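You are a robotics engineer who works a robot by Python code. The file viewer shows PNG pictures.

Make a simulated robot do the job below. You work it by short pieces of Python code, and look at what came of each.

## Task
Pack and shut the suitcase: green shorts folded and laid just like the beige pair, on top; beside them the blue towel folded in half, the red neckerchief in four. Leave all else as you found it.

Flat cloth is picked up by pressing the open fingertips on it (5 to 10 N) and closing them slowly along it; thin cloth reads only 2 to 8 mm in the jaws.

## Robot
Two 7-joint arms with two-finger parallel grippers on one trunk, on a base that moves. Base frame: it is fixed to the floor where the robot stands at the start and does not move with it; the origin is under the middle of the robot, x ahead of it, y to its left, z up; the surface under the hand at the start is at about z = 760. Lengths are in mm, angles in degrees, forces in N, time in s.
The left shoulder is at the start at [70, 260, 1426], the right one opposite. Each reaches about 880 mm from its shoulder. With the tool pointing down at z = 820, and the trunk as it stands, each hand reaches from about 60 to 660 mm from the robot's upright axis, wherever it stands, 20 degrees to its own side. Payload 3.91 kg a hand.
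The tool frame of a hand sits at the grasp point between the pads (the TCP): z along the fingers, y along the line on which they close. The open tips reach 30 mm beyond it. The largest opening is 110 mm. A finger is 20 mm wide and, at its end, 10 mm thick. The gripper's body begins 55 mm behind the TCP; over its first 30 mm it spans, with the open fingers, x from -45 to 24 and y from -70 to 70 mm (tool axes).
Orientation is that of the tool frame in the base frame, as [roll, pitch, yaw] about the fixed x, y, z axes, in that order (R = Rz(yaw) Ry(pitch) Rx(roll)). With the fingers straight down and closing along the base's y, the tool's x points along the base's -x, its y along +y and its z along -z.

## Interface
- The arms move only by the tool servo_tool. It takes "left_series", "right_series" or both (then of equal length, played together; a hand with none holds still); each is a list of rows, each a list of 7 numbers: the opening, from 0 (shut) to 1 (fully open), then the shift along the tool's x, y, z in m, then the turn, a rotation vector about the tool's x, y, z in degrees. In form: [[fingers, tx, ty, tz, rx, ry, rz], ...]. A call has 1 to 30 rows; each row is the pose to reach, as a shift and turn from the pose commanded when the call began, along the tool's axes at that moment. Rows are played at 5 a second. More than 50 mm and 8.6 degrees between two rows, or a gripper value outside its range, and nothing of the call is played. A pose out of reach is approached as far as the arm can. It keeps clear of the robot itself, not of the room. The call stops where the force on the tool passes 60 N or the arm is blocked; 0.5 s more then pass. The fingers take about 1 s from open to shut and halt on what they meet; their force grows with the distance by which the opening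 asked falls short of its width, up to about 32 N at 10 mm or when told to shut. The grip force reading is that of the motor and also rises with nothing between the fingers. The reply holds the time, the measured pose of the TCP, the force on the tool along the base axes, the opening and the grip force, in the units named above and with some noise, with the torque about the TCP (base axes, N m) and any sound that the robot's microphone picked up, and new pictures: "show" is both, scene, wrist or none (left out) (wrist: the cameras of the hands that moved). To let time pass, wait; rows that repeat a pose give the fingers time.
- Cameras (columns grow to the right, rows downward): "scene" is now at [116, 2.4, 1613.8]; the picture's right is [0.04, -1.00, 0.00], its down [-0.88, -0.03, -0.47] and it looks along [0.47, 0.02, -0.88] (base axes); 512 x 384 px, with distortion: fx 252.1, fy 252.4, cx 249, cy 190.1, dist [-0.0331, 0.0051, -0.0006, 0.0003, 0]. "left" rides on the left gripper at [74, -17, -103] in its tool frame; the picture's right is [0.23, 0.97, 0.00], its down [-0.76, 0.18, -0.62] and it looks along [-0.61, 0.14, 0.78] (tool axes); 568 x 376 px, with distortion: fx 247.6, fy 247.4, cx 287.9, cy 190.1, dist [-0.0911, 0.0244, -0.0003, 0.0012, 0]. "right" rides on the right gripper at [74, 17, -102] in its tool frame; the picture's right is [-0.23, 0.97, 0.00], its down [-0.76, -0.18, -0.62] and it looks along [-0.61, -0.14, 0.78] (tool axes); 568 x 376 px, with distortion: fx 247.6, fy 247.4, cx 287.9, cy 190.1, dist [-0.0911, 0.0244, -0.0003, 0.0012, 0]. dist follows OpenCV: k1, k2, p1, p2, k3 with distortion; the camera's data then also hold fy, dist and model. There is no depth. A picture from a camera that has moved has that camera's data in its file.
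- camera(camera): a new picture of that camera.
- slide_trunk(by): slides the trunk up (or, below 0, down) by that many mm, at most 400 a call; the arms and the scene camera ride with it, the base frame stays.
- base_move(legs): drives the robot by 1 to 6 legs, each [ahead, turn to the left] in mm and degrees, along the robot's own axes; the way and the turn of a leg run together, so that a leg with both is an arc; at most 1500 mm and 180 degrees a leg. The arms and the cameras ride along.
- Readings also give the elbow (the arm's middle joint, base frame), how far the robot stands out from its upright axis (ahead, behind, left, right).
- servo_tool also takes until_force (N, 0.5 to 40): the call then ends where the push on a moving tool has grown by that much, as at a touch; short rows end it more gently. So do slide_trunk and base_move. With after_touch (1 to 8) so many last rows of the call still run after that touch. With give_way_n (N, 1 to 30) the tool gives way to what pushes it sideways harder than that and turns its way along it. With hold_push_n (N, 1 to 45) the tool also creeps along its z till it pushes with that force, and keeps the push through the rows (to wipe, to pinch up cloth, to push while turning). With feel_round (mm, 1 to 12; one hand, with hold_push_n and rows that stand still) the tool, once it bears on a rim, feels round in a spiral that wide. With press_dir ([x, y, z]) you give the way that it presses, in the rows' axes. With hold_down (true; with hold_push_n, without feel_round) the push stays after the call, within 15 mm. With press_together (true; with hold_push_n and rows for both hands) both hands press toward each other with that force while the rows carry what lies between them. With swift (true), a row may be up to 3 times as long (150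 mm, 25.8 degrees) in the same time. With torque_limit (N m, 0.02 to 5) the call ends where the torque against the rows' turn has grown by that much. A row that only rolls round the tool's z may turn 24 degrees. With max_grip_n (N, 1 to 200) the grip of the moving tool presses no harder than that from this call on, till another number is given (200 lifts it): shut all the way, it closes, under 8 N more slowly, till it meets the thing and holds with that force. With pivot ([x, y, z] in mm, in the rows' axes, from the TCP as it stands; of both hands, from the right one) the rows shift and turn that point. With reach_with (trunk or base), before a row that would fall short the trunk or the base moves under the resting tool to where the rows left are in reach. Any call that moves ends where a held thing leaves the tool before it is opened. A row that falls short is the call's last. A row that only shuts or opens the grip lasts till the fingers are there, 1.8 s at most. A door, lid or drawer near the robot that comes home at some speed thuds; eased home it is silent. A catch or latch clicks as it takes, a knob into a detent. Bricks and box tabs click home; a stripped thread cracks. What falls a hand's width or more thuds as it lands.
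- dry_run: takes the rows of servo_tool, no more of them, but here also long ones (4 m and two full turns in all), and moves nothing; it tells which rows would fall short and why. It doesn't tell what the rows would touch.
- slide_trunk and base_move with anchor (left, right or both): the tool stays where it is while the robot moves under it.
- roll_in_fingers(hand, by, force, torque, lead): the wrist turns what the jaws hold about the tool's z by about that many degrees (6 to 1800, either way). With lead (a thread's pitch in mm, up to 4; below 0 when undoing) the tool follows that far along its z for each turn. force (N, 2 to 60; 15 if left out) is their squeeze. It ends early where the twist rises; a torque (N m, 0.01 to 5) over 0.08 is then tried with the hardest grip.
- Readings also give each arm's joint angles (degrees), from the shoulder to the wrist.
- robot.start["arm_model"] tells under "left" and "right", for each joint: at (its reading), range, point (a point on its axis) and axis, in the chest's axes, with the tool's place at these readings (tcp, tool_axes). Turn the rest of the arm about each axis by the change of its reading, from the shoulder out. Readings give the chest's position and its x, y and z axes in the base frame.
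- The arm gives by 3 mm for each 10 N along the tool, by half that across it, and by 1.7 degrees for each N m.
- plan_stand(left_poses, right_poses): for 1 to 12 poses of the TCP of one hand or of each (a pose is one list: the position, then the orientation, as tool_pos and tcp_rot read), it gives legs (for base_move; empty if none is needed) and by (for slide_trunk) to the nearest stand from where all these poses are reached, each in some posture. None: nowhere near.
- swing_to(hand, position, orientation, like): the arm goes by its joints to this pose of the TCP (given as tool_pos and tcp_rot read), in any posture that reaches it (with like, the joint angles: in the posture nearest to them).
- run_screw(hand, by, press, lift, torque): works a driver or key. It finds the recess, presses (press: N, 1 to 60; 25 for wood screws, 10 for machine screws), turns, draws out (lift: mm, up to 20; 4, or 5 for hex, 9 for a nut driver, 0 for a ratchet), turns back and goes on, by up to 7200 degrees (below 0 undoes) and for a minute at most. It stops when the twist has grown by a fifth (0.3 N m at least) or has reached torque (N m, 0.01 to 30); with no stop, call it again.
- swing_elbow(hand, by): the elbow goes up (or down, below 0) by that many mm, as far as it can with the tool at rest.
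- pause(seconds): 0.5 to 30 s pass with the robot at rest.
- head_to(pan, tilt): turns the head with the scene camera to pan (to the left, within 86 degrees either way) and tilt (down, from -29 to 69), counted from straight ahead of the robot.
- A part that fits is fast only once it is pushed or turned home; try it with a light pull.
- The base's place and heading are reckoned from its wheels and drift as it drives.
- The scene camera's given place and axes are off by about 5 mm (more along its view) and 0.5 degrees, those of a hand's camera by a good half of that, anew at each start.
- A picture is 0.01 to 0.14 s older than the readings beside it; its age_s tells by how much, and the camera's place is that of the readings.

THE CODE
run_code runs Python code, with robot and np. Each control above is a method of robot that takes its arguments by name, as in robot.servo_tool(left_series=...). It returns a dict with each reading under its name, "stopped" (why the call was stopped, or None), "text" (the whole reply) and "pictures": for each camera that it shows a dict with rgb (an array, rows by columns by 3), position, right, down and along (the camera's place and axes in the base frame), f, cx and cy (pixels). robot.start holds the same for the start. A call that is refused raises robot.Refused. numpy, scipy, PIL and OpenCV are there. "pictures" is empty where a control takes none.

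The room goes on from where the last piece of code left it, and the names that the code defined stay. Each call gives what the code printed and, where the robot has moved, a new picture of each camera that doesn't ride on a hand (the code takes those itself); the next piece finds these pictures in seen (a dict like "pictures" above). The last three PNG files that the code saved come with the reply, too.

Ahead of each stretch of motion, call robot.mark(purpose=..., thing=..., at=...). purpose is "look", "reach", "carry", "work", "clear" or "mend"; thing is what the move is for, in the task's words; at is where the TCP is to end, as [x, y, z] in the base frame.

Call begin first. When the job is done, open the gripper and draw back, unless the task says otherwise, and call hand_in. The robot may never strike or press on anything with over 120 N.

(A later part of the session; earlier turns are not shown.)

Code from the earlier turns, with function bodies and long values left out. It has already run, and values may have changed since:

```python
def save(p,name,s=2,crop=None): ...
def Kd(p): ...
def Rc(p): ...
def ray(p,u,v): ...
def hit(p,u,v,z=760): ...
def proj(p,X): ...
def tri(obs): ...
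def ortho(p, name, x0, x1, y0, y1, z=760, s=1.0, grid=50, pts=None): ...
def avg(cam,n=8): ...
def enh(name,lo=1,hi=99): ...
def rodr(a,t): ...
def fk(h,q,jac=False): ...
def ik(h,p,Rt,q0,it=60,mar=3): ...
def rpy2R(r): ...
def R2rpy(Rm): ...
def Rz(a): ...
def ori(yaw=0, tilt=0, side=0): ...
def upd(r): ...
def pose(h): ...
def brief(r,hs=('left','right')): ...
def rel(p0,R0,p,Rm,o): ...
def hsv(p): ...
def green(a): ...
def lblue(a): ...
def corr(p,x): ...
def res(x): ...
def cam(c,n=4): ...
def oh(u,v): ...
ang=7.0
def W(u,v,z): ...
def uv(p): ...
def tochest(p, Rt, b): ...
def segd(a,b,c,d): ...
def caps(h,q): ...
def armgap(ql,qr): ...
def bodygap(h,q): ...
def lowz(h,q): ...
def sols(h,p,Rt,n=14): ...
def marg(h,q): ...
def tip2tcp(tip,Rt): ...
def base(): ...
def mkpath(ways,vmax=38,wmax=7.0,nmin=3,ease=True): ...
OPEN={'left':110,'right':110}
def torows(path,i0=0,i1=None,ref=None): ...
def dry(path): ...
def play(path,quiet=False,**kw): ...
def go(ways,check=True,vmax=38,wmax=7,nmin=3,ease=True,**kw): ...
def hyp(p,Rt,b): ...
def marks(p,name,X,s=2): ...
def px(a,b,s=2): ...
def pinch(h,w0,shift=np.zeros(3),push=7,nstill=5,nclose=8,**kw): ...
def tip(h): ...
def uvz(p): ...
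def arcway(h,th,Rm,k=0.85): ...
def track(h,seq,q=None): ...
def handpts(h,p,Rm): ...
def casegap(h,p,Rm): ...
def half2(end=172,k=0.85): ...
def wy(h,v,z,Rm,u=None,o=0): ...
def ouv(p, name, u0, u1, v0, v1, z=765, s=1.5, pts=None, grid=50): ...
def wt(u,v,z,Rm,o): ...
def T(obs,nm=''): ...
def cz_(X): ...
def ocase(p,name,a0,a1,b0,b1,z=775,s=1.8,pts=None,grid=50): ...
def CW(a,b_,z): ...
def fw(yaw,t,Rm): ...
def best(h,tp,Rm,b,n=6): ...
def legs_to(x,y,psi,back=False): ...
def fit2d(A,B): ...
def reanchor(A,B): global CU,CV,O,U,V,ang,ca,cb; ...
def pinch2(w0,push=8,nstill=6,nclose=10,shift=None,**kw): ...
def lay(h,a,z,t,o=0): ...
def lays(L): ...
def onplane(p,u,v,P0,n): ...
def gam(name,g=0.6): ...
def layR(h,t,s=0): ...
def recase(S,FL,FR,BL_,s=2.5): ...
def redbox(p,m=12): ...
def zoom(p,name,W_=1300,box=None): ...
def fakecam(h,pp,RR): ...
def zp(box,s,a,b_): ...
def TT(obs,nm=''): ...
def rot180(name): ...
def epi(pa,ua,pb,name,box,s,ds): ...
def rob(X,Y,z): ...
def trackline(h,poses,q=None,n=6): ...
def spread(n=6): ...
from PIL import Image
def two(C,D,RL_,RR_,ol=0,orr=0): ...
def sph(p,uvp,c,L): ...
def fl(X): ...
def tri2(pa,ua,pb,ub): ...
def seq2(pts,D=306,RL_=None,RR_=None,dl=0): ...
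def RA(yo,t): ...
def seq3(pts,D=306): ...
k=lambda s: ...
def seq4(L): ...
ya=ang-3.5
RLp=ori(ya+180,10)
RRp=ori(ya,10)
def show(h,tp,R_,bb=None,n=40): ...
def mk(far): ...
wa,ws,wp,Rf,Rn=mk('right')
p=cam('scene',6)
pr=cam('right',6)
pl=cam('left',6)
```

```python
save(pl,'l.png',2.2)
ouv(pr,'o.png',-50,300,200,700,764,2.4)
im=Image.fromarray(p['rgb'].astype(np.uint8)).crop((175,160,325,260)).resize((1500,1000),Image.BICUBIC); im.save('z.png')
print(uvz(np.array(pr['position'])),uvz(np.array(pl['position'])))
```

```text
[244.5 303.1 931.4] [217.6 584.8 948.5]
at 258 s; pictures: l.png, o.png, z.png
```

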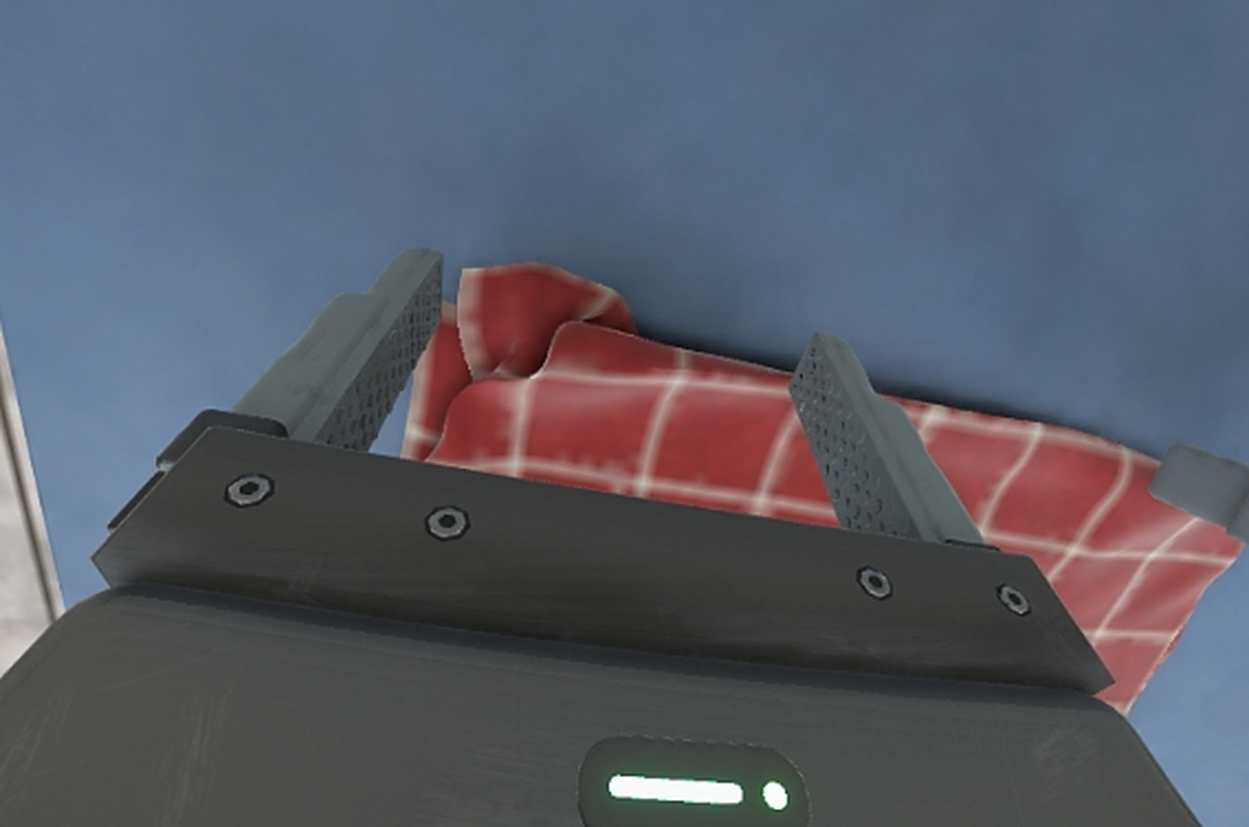

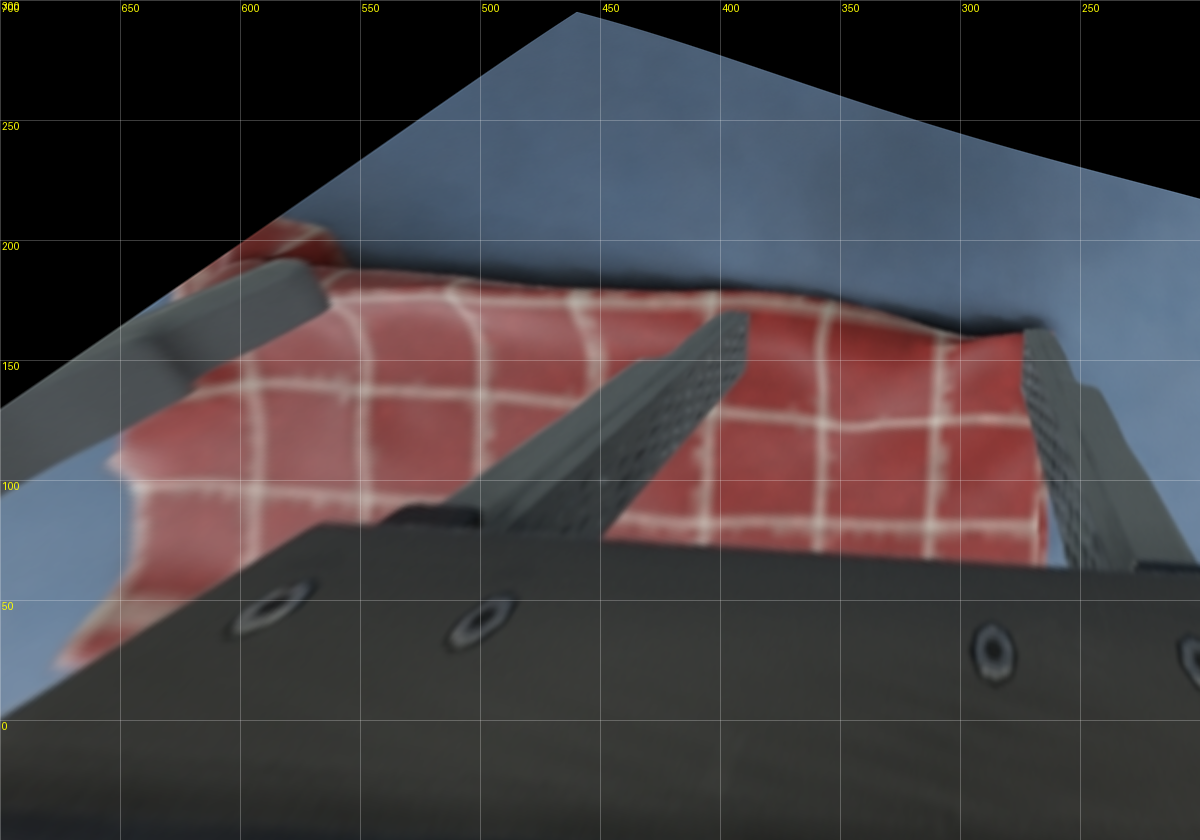

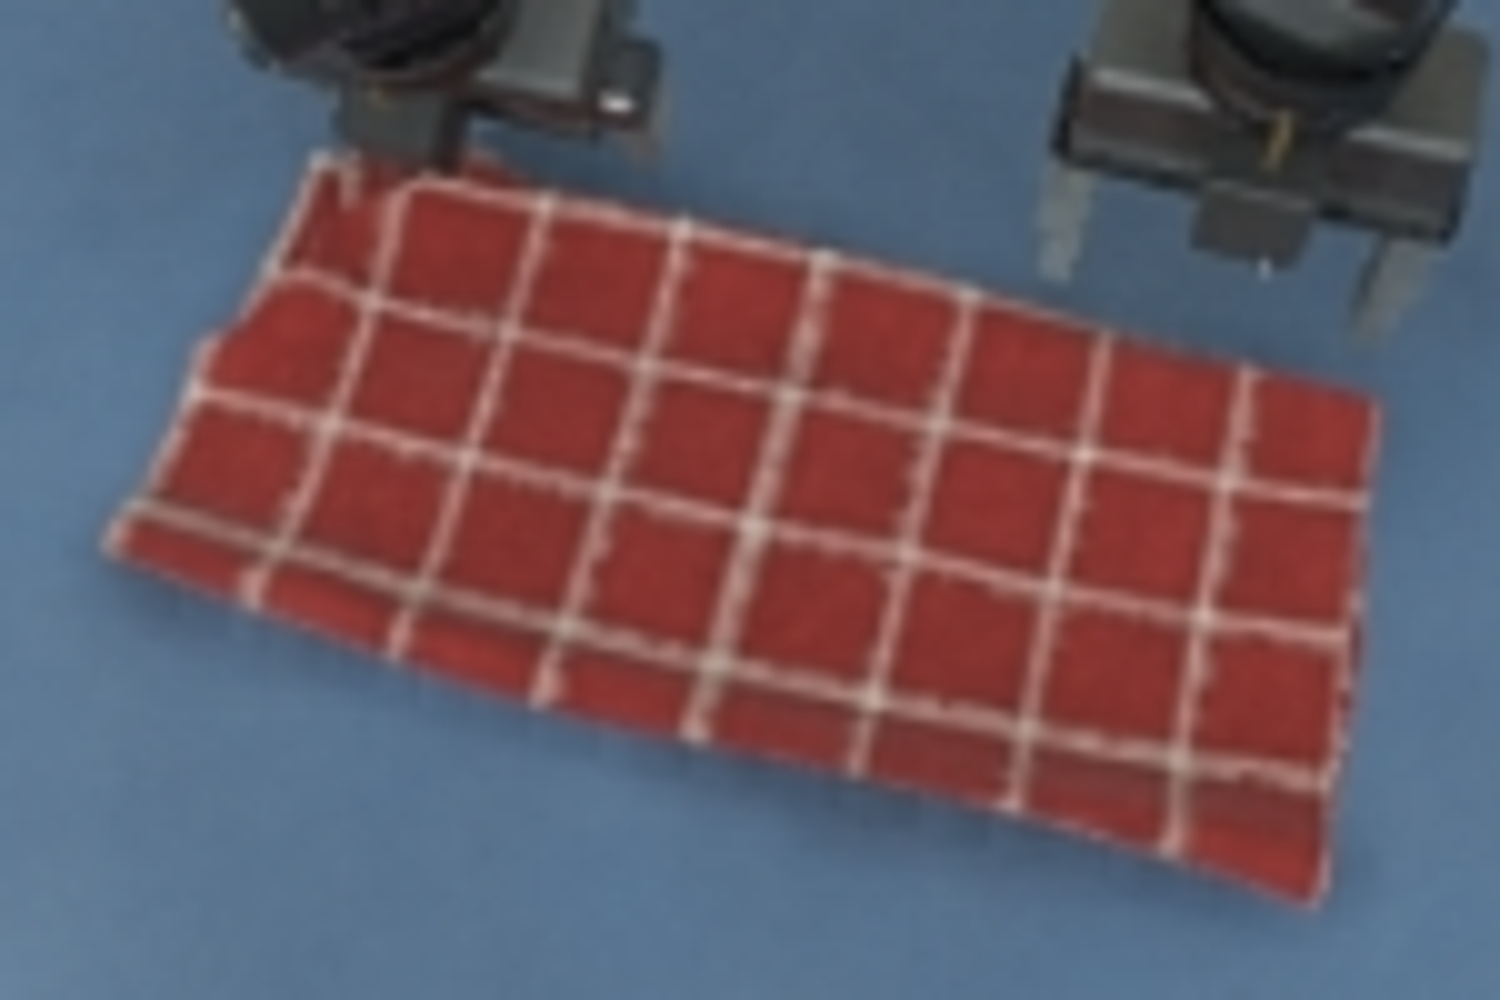

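```python
pl=cam('left',8)
ouv(pl,'o.png',100,260,400,680,762,4,None,20)
ouv(pr,'o2.png',50,230,230,480,762,4,None,20)
for nm,a_,b_ in (('A',(462,268),None),):
    pass
print('D',uvz(hit(pl,442/2.2,303/2.2,761)))
```

```text
D [189.5 631.2 761. ]
at 258 s; pictures: o.png, o2.png
```

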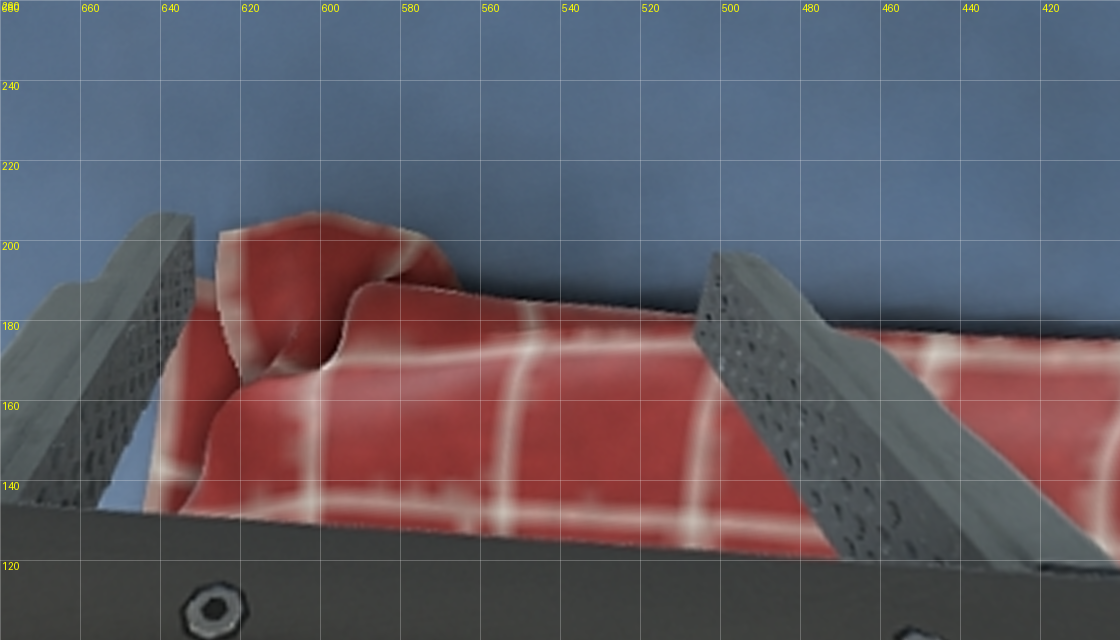

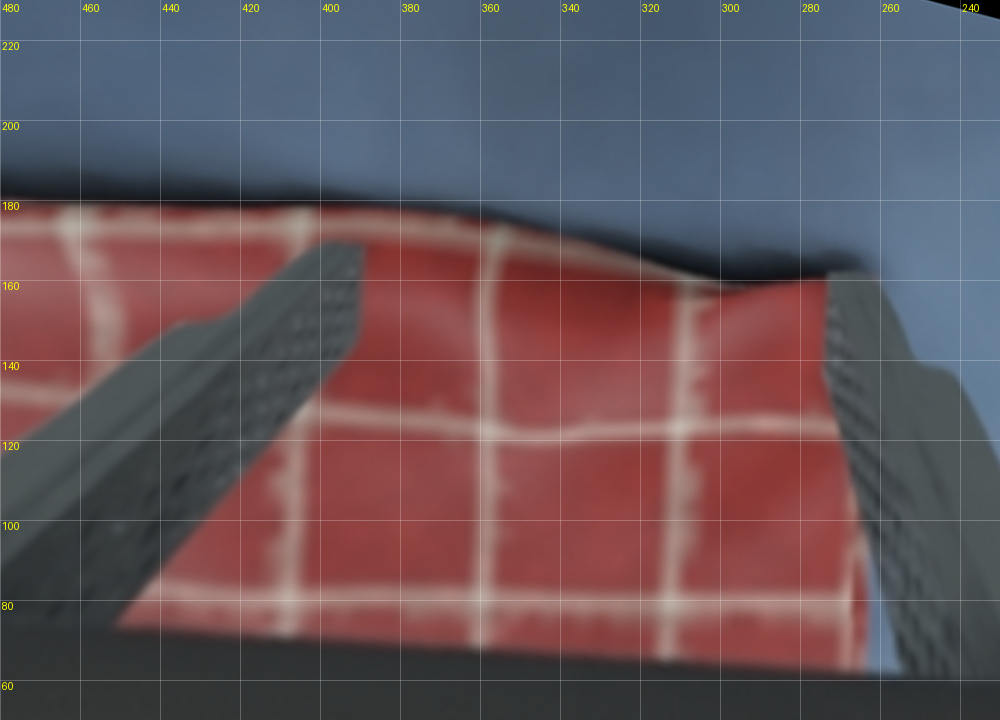

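```python
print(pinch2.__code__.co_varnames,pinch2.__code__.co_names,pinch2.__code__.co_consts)
RLq=ori(ya+180,-6); RRq=ori(ya+180,0)
w={'left':[wt(201,592,790,RLq,52),wt(202,597,777,RLq,46)],'right':[wt(167,345,790,RRq,50),wt(166,350,777,RRq,46)]}
robot.mark(purpose="mend",thing="red neckerchief",at=[float(x) for x in w['right'][-1][0]])
r=go(w,vmax=12)
pl=cam('left',4); pr=cam('right',4); save(pl,'l.png',2); save(pr,'r.png',2)
```

```text
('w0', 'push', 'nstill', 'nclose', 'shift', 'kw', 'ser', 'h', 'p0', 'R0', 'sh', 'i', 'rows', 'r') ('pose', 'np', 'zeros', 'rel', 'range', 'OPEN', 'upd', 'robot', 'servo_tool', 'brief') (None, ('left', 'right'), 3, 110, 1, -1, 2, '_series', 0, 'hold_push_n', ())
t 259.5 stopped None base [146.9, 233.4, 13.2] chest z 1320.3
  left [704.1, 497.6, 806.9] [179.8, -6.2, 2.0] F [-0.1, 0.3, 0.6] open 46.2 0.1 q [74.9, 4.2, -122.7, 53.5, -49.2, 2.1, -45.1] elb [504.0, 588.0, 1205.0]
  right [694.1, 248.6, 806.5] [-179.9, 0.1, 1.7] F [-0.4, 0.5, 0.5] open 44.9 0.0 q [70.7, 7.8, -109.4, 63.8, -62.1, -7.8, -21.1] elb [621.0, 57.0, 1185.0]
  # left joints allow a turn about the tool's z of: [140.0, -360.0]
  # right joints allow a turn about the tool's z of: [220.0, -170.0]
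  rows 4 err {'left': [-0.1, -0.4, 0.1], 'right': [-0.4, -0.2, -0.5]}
at 260 s; pictures: scene, l.png, r.png
```

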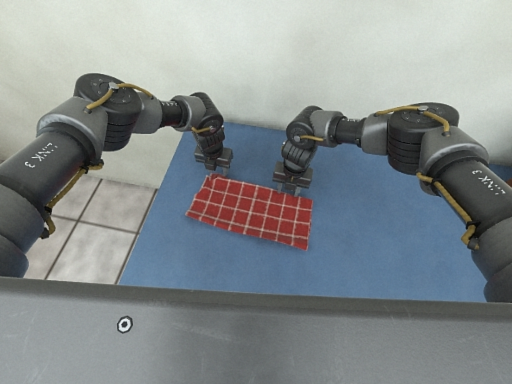

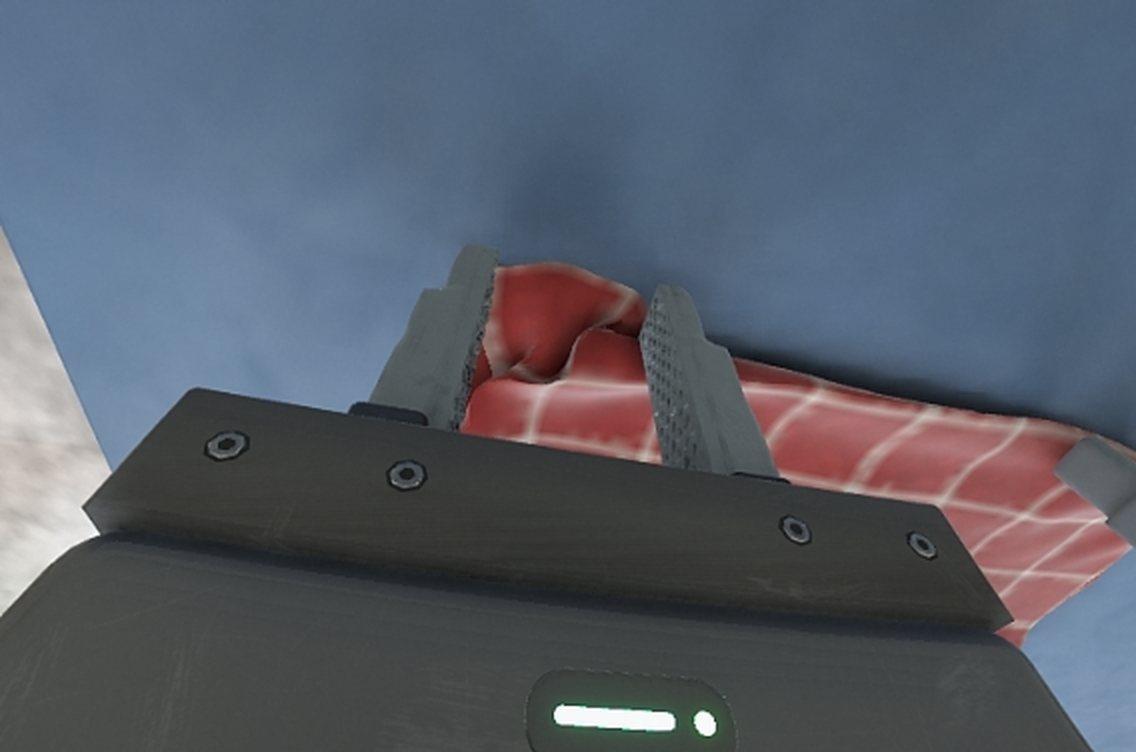

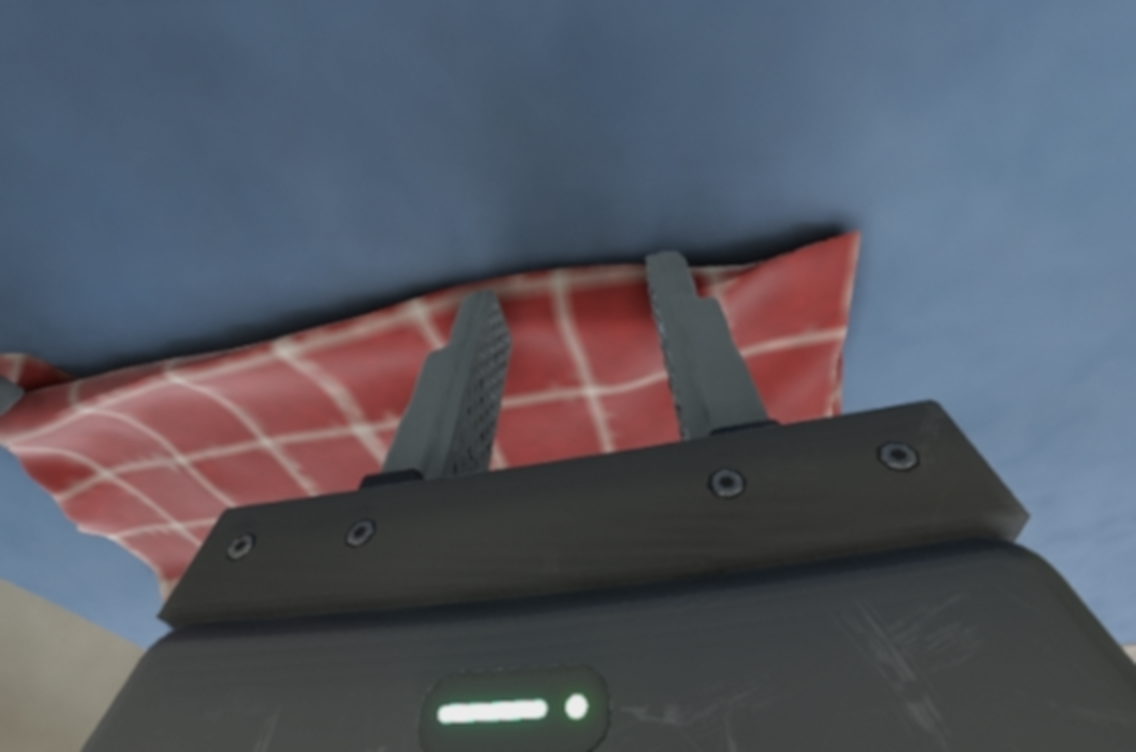

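```python
def pinch3(hs,push=6,nstill=6,nclose=9,shift=None,vertical=False):
    kw={}
    for h in hs:
        p0,R0=pose(h); w0=OPEN[h]
        sh=np.zeros(3) if shift is None else R0.T@np.array(shift[h],float)/1000
        rows=[[w0/110,0,0,0,0,0,0] for _ in range(nstill)]
        for i in range(nclose):
            f=(i+1)/nclose
            rows.append([float(w0/110*(1-f)),*[float(x) for x in sh*f],0,0,0])
        rows+= [list(rows[-1]) for _ in range(2)]
        kw[h+'_series']=[[float(x) for x in r_] for r_ in rows]
    r=robot.servo_tool(hold_push_n=push,**kw); upd(r); brief(r)
    for h in hs: OPEN[h]=0
    return r
Vv=W(0,1,0)-W(0,0,0); Uv=W(1,0,0)-W(0,0,0)
r=pinch3(('left','right'),6,6,9,{'left':-Vv*10,'right':Vv*10})
print(uvz(tip('left')),uvz(tip('right')))
pl=cam('left',4); pr=cam('right',4); save(pl,'l.png',2); save(pr,'r.png',2)
```

```text
t 263.1 stopped None base [146.9, 233.4, 13.2] chest z 1320.3
  left [706.9, 487.9, 791.9] [-179.9, -6.0, 1.7] F [-1.2, 1.5, 7.2] open 1.9 28.2 q [72.6, 1.0, -123.8, 47.4, -48.6, 4.1, -46.7] elb [503.0, 567.0, 1191.0]
  right [693.3, 258.2, 791.9] [-179.9, -0.1, 1.6] F [0.6, -0.4, 4.7] open 2.0 32.5 q [69.0, 5.4, -110.0, 59.1, -60.6, -7.2, -22.7] elb [614.0, 70.9, 1175.0]
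  # left joints allow a turn about the tool's z of: [140.0, -360.0]
  # right joints allow a turn about the tool's z of: [360.0, -170.0]
[203.7 586.7 762.1] [165.7 359.5 761.9]
at 263 s; pictures: scene, l.png, r.png
```

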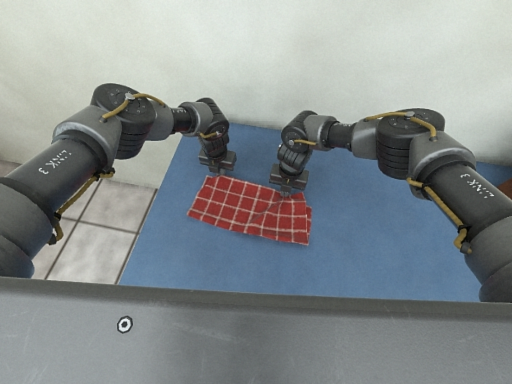

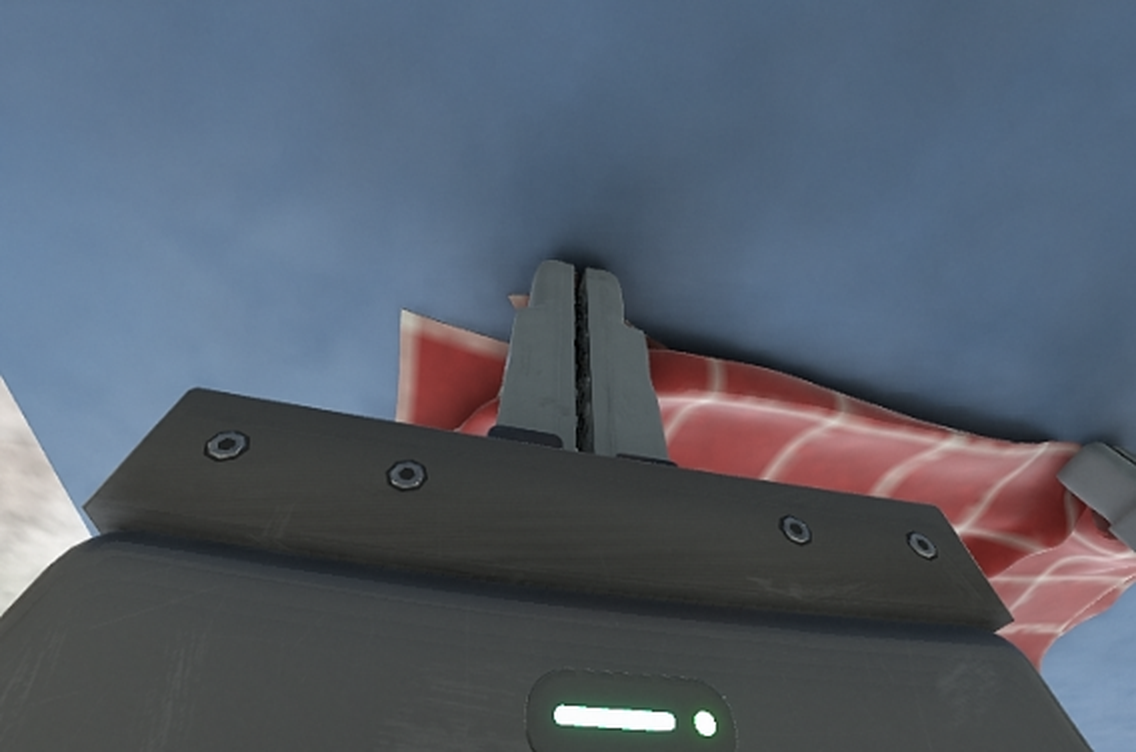

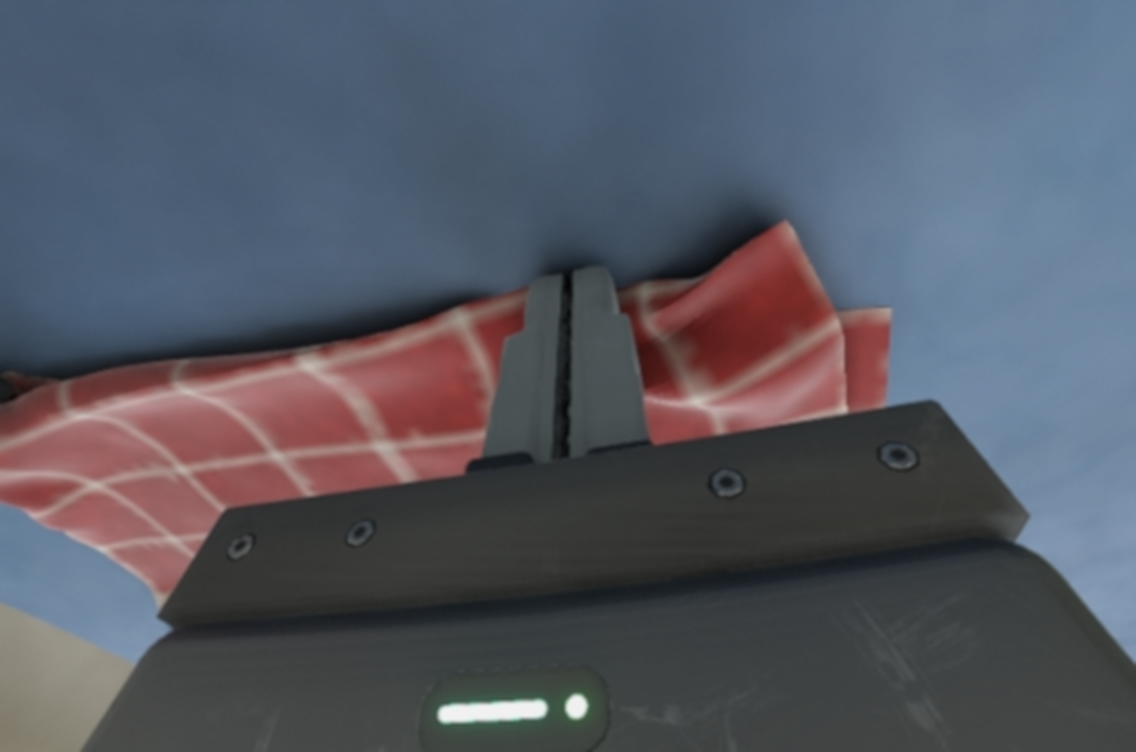

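```python
RLq2=ori(ya+180,-10); RRq2=ori(ya+180,-10)
w={'left':[wt(198,588,790,RLq,0),wt(172,596,845,RLq2,0),wt(118,609,895,RLq2,0)],'right':[wt(162,361,790,RRq,0),wt(138,369,843,RRq2,0),wt(85,382,890,RRq2,0)]}
r=go(w,vmax=18)
p=cam('scene',4); save(p,'s.png',2.5)
pl=cam('left',4); pr=cam('right',4); save(pl,'l.png',2); save(pr,'r.png',2)
```

```text
t 266.0 stopped None base [146.9, 233.4, 13.2] chest z 1320.3
  left [617.6, 502.5, 922.0] [179.9, -9.9, 1.8] F [0.0, 0.0, -0.1] open 1.9 27.7 q [87.6, 20.3, -115.9, 98.8, -59.6, -15.2, -24.7] elb [481.0, 689.0, 1291.0]
  right [606.5, 273.5, 916.8] [-180.0, -9.9, 1.8] F [0.1, 0.5, 0.6] open 1.9 32.6 q [85.7, 5.5, -115.0, 102.6, -69.1, -19.0, 18.3] elb [641.0, 76.0, 1279.0]
  # left joints allow a turn about the tool's z of: [160.0, -200.0]
  # right joints allow a turn about the tool's z of: [150.0, -200.0]
  rows 12 err {'left': [0.2, 0.4, -2.5], 'right': [0.8, 0.5, -2.7]}
at 267 s; pictures: scene, s.png, l.png, r.png
```

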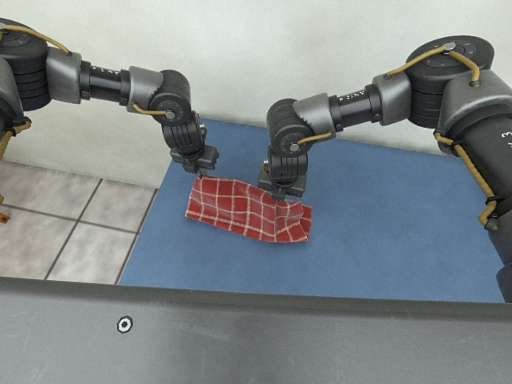

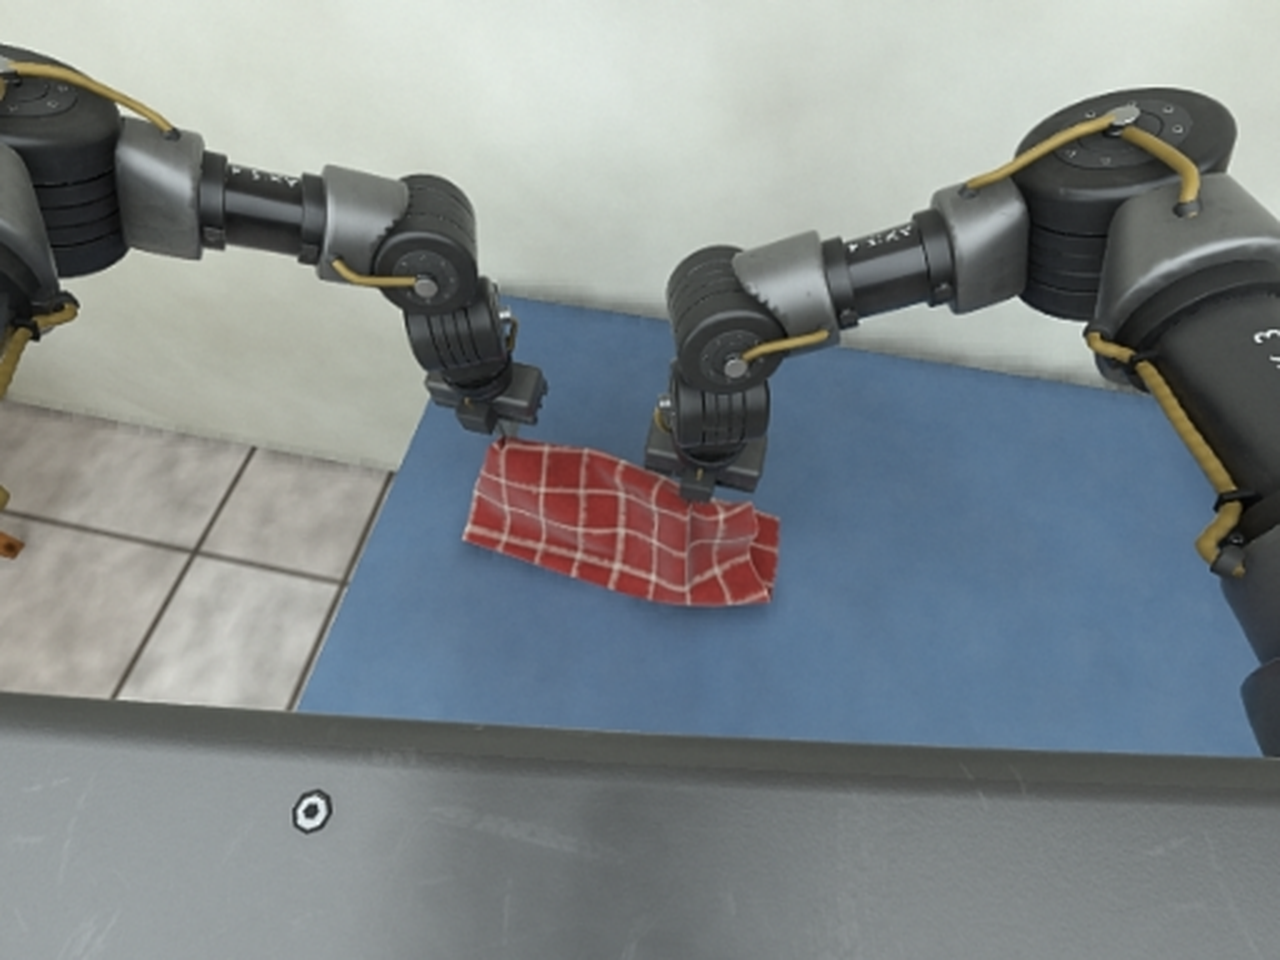

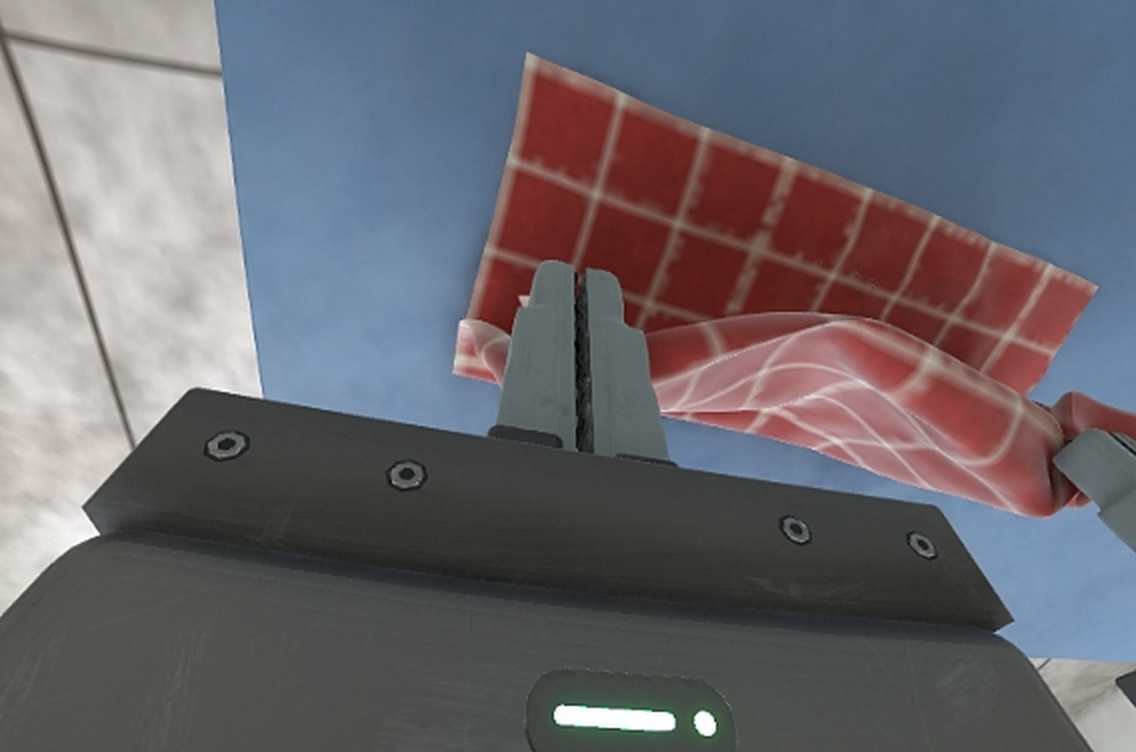

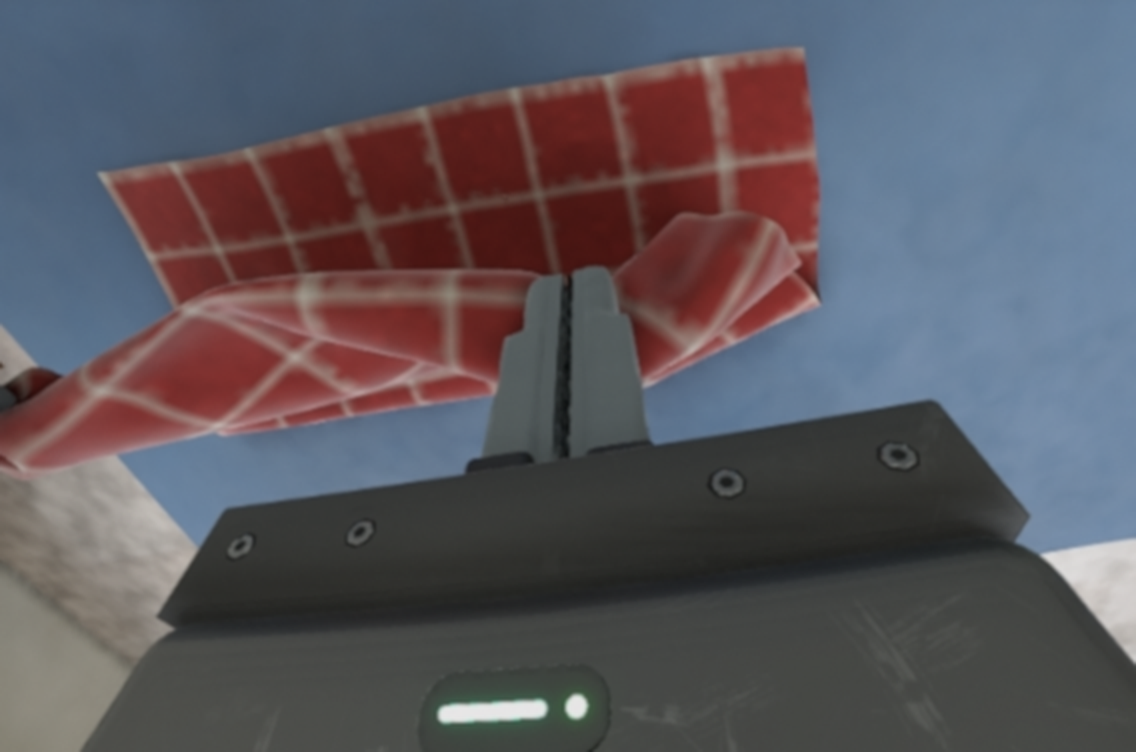

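```python
robot.mark(purpose="mend",thing="red neckerchief",at=[float(x) for x in tip2tcp(W(-195,368,772),RRq2)])
r=robot.base_move(legs=[[-165,0]]); upd(r); brief(r); b=base()
print(uvz(tip('left')),uvz(tip('right')), uv(np.array([b[0],b[1],0])))
RLq3=ori(ya+180,-15); RRq3=ori(ya+180,-10)
w={'left':[wt(-115,594,842,RLq3,0),wt(-165,598,795,RLq3,0),wt(-186,600,772,RLq3,0)],'right':[wt(-135,364,838,RRq3,0),wt(-180,368,793,RRq3,0),wt(-198,370,771,RRq3,0)]}
print(dry(mkpath(w,16,7)))
p=cam('scene',4); save(p,'s.png',2.5)
pl=cam('left',4); pr=cam('right',4); save(pl,'l.png',2); save(pr,'r.png',2)
```

```text
t 268.6 stopped None base [-15.8, 195.3, 13.1] chest z 1320.3
  left [459.8, 464.7, 921.6] [179.9, -9.9, 1.7] F [0.3, 0.1, 0.1] open 1.9 27.9 q [87.6, 20.4, -115.9, 98.8, -59.6, -15.2, -24.7] elb [323.0, 652.0, 1291.0]
  right [448.2, 235.3, 916.5] [-180.0, -9.9, 1.8] F [-0.1, -0.1, 0.6] open 1.9 32.3 q [85.7, 5.5, -115.0, 102.8, -69.2, -19.2, 18.4] elb [482.0, 38.0, 1279.0]
[-42.5 586.4 892. ] [-75.4 359.1 886.9] [-546.20783453  362.79215794]
every row is in reach
at 269 s; pictures: scene, s.png, l.png, r.png
```

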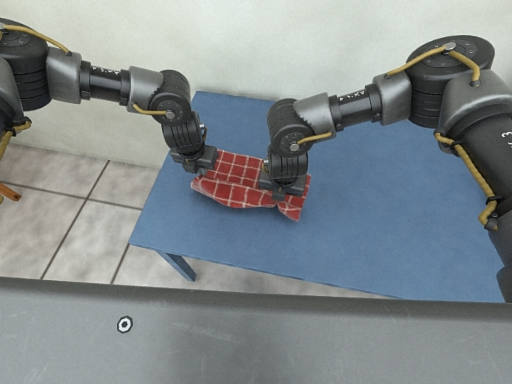

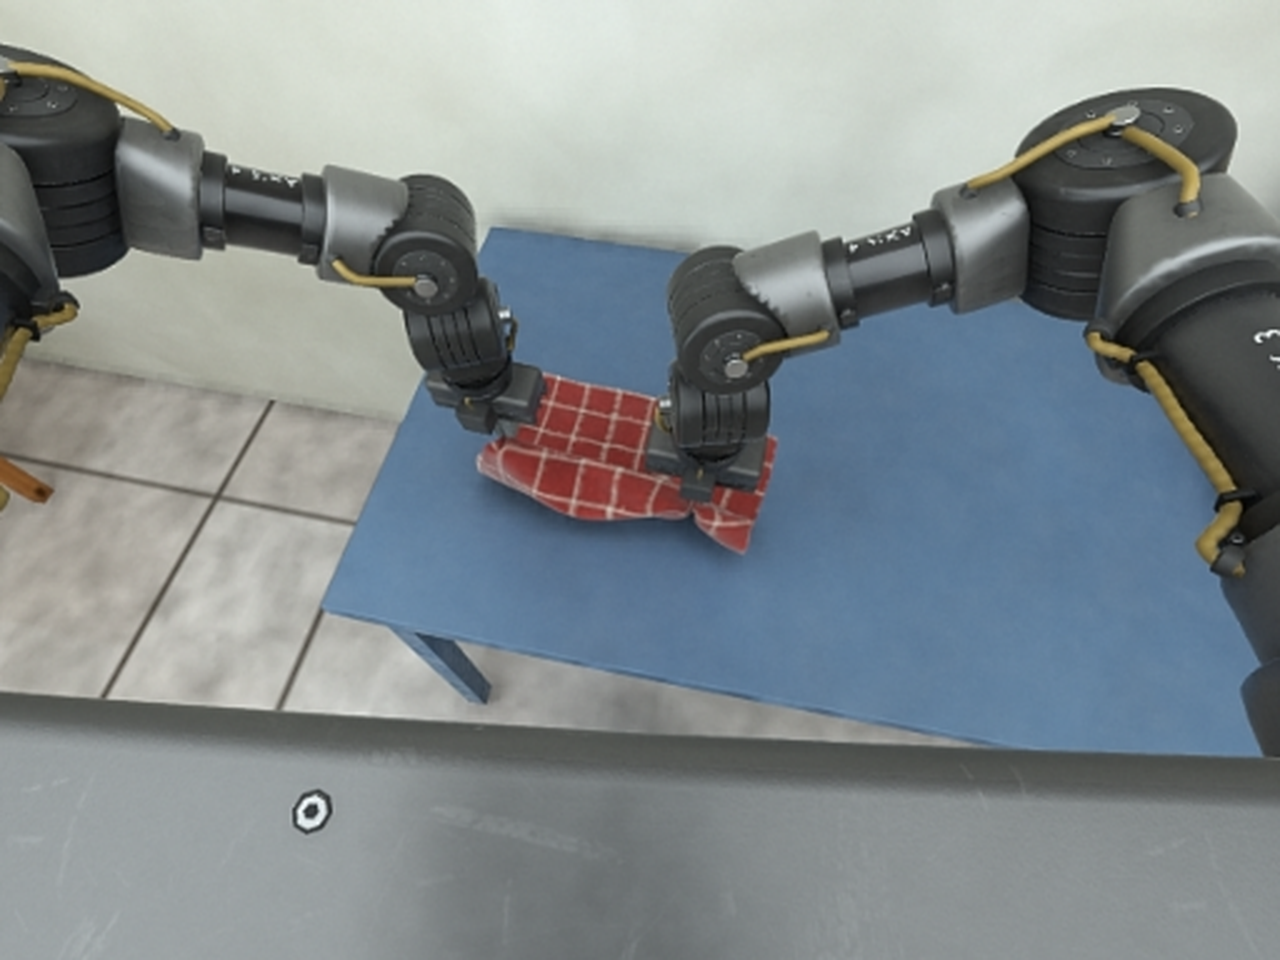

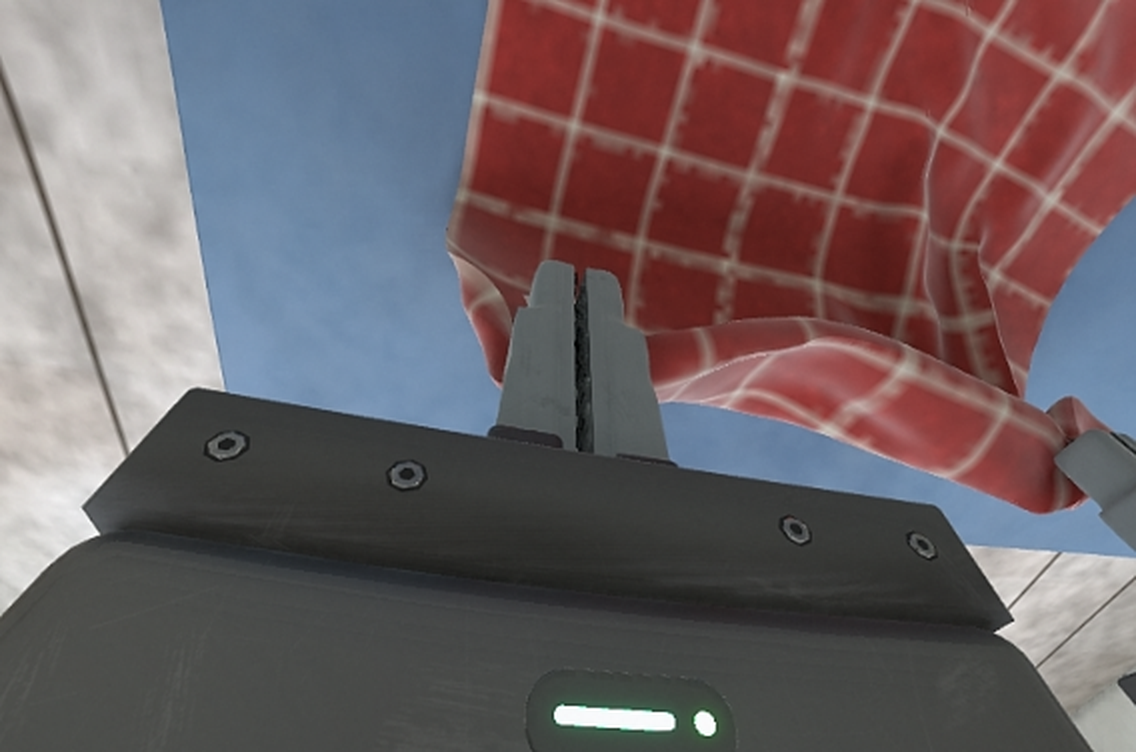

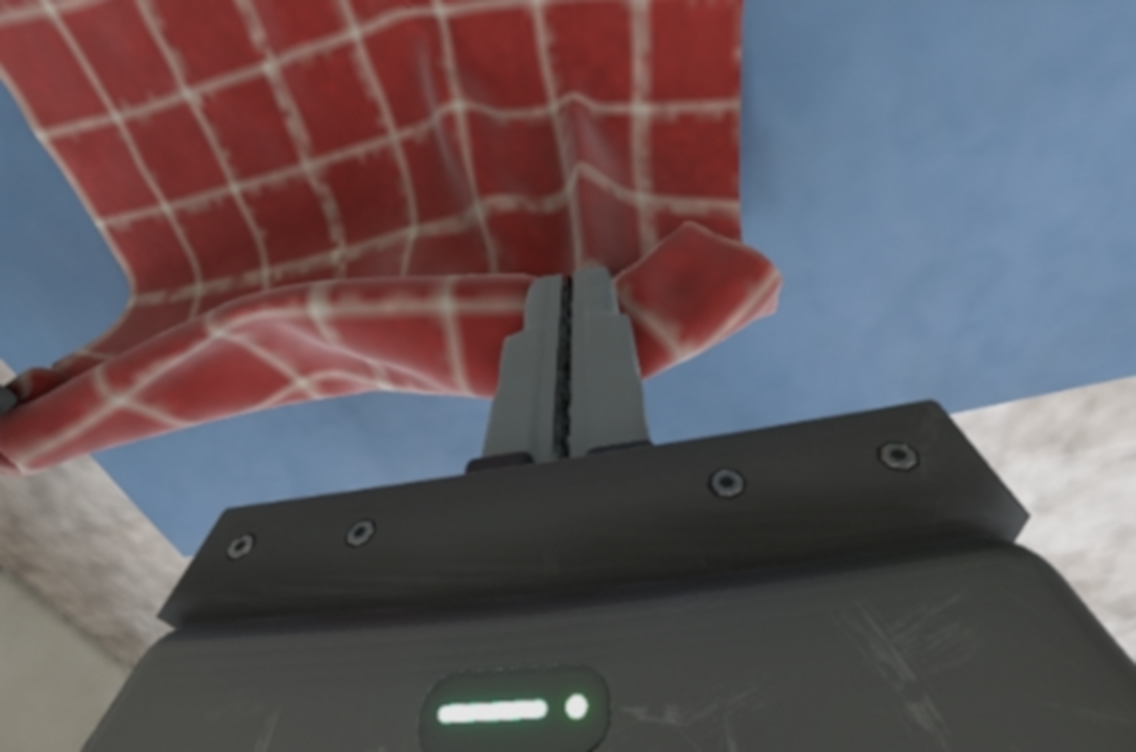

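```python
yb=ang-8
RLq3=ori(yb+180,-15); RRq3=ori(yb+180,-8)
w={'left':[wt(-112,618,842,RLq3,0),wt(-165,640,795,RLq3,0),wt(-190,648,771,RLq3,0)],'right':[wt(-128,386,838,RRq3,0),wt(-168,404,793,RRq3,0),wt(-186,411,770,RRq3,0)]}
r=go(w,vmax=16)
w={'left':[wt(-193,652,769,RLq3,16),wt(-205,668,769,RLq3,46),wt(-215,672,815,RLq3,70)],'right':[wt(-188,408,768,RRq3,16),wt(-196,392,768,RRq3,56),wt(-196,385,815,RRq3,80)]}
r=go(w,vmax=7)
p=cam('scene',6); save(p,'s.png',2.5)
ouv(p,'o.png',-300,250,200,750,762,1.8)
pl=cam('left',4); pr=cam('right',4); save(pr,'r.png',2)
```

```text
t 272.7 stopped None base [-15.8, 195.4, 13.1] chest z 1320.3
  left [303.9, 512.8, 800.7] [-179.8, -14.9, -2.6] F [0.0, 0.0, 0.3] open 1.9 28.4 q [67.2, 37.3, -122.0, 113.5, -40.1, -45.5, -43.9] elb [224.0, 734.0, 1182.0]
  right [333.6, 277.4, 799.9] [179.9, -8.2, -2.6] F [0.3, 0.1, 0.5] open 1.9 32.3 q [68.5, -7.7, -121.1, 92.6, -67.2, -29.8, 28.5] elb [426.0, 112.0, 1169.0]
  # left joints allow a turn about the tool's z of: [130.0, -230.0]
  # right joints allow a turn about the tool's z of: [150.0, -210.0]
  rows 16 err {'left': [-0.7, 0.0, 0.7], 'right': [-0.6, 0.4, 0.2]}
t 276.1 stopped None base [-15.8, 195.4, 13.1] chest z 1321.0
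  left [277.0, 534.2, 843.8] [179.7, -15.0, -2.4] F [0.2, 0.2, 0.2] open 69.9 0.1 q [71.3, 43.9, -122.4, 123.5, -44.1, -47.1, -41.1] elb [201.0, 765.0, 1212.0]
  right [326.8, 249.1, 844.4] [-179.7, -7.7, -2.6] F [0.3, 0.3, 0.6] open 79.7 0.1 q [73.3, -4.5, -119.4, 105.6, -72.0, -29.8, 37.7] elb [446.0, 96.0, 1199.0]
  # left joints allow a turn about the tool's z of: [130.0, -210.0]
  # right joints allow a turn about the tool's z of: [130.0, -220.0]
  rows 15 err {'left': [-0.4, -0.1, -0.2], 'right': [0.1, -1.1, -0.3]}
at 276 s; pictures: scene, s.png, o.png, r.png
```

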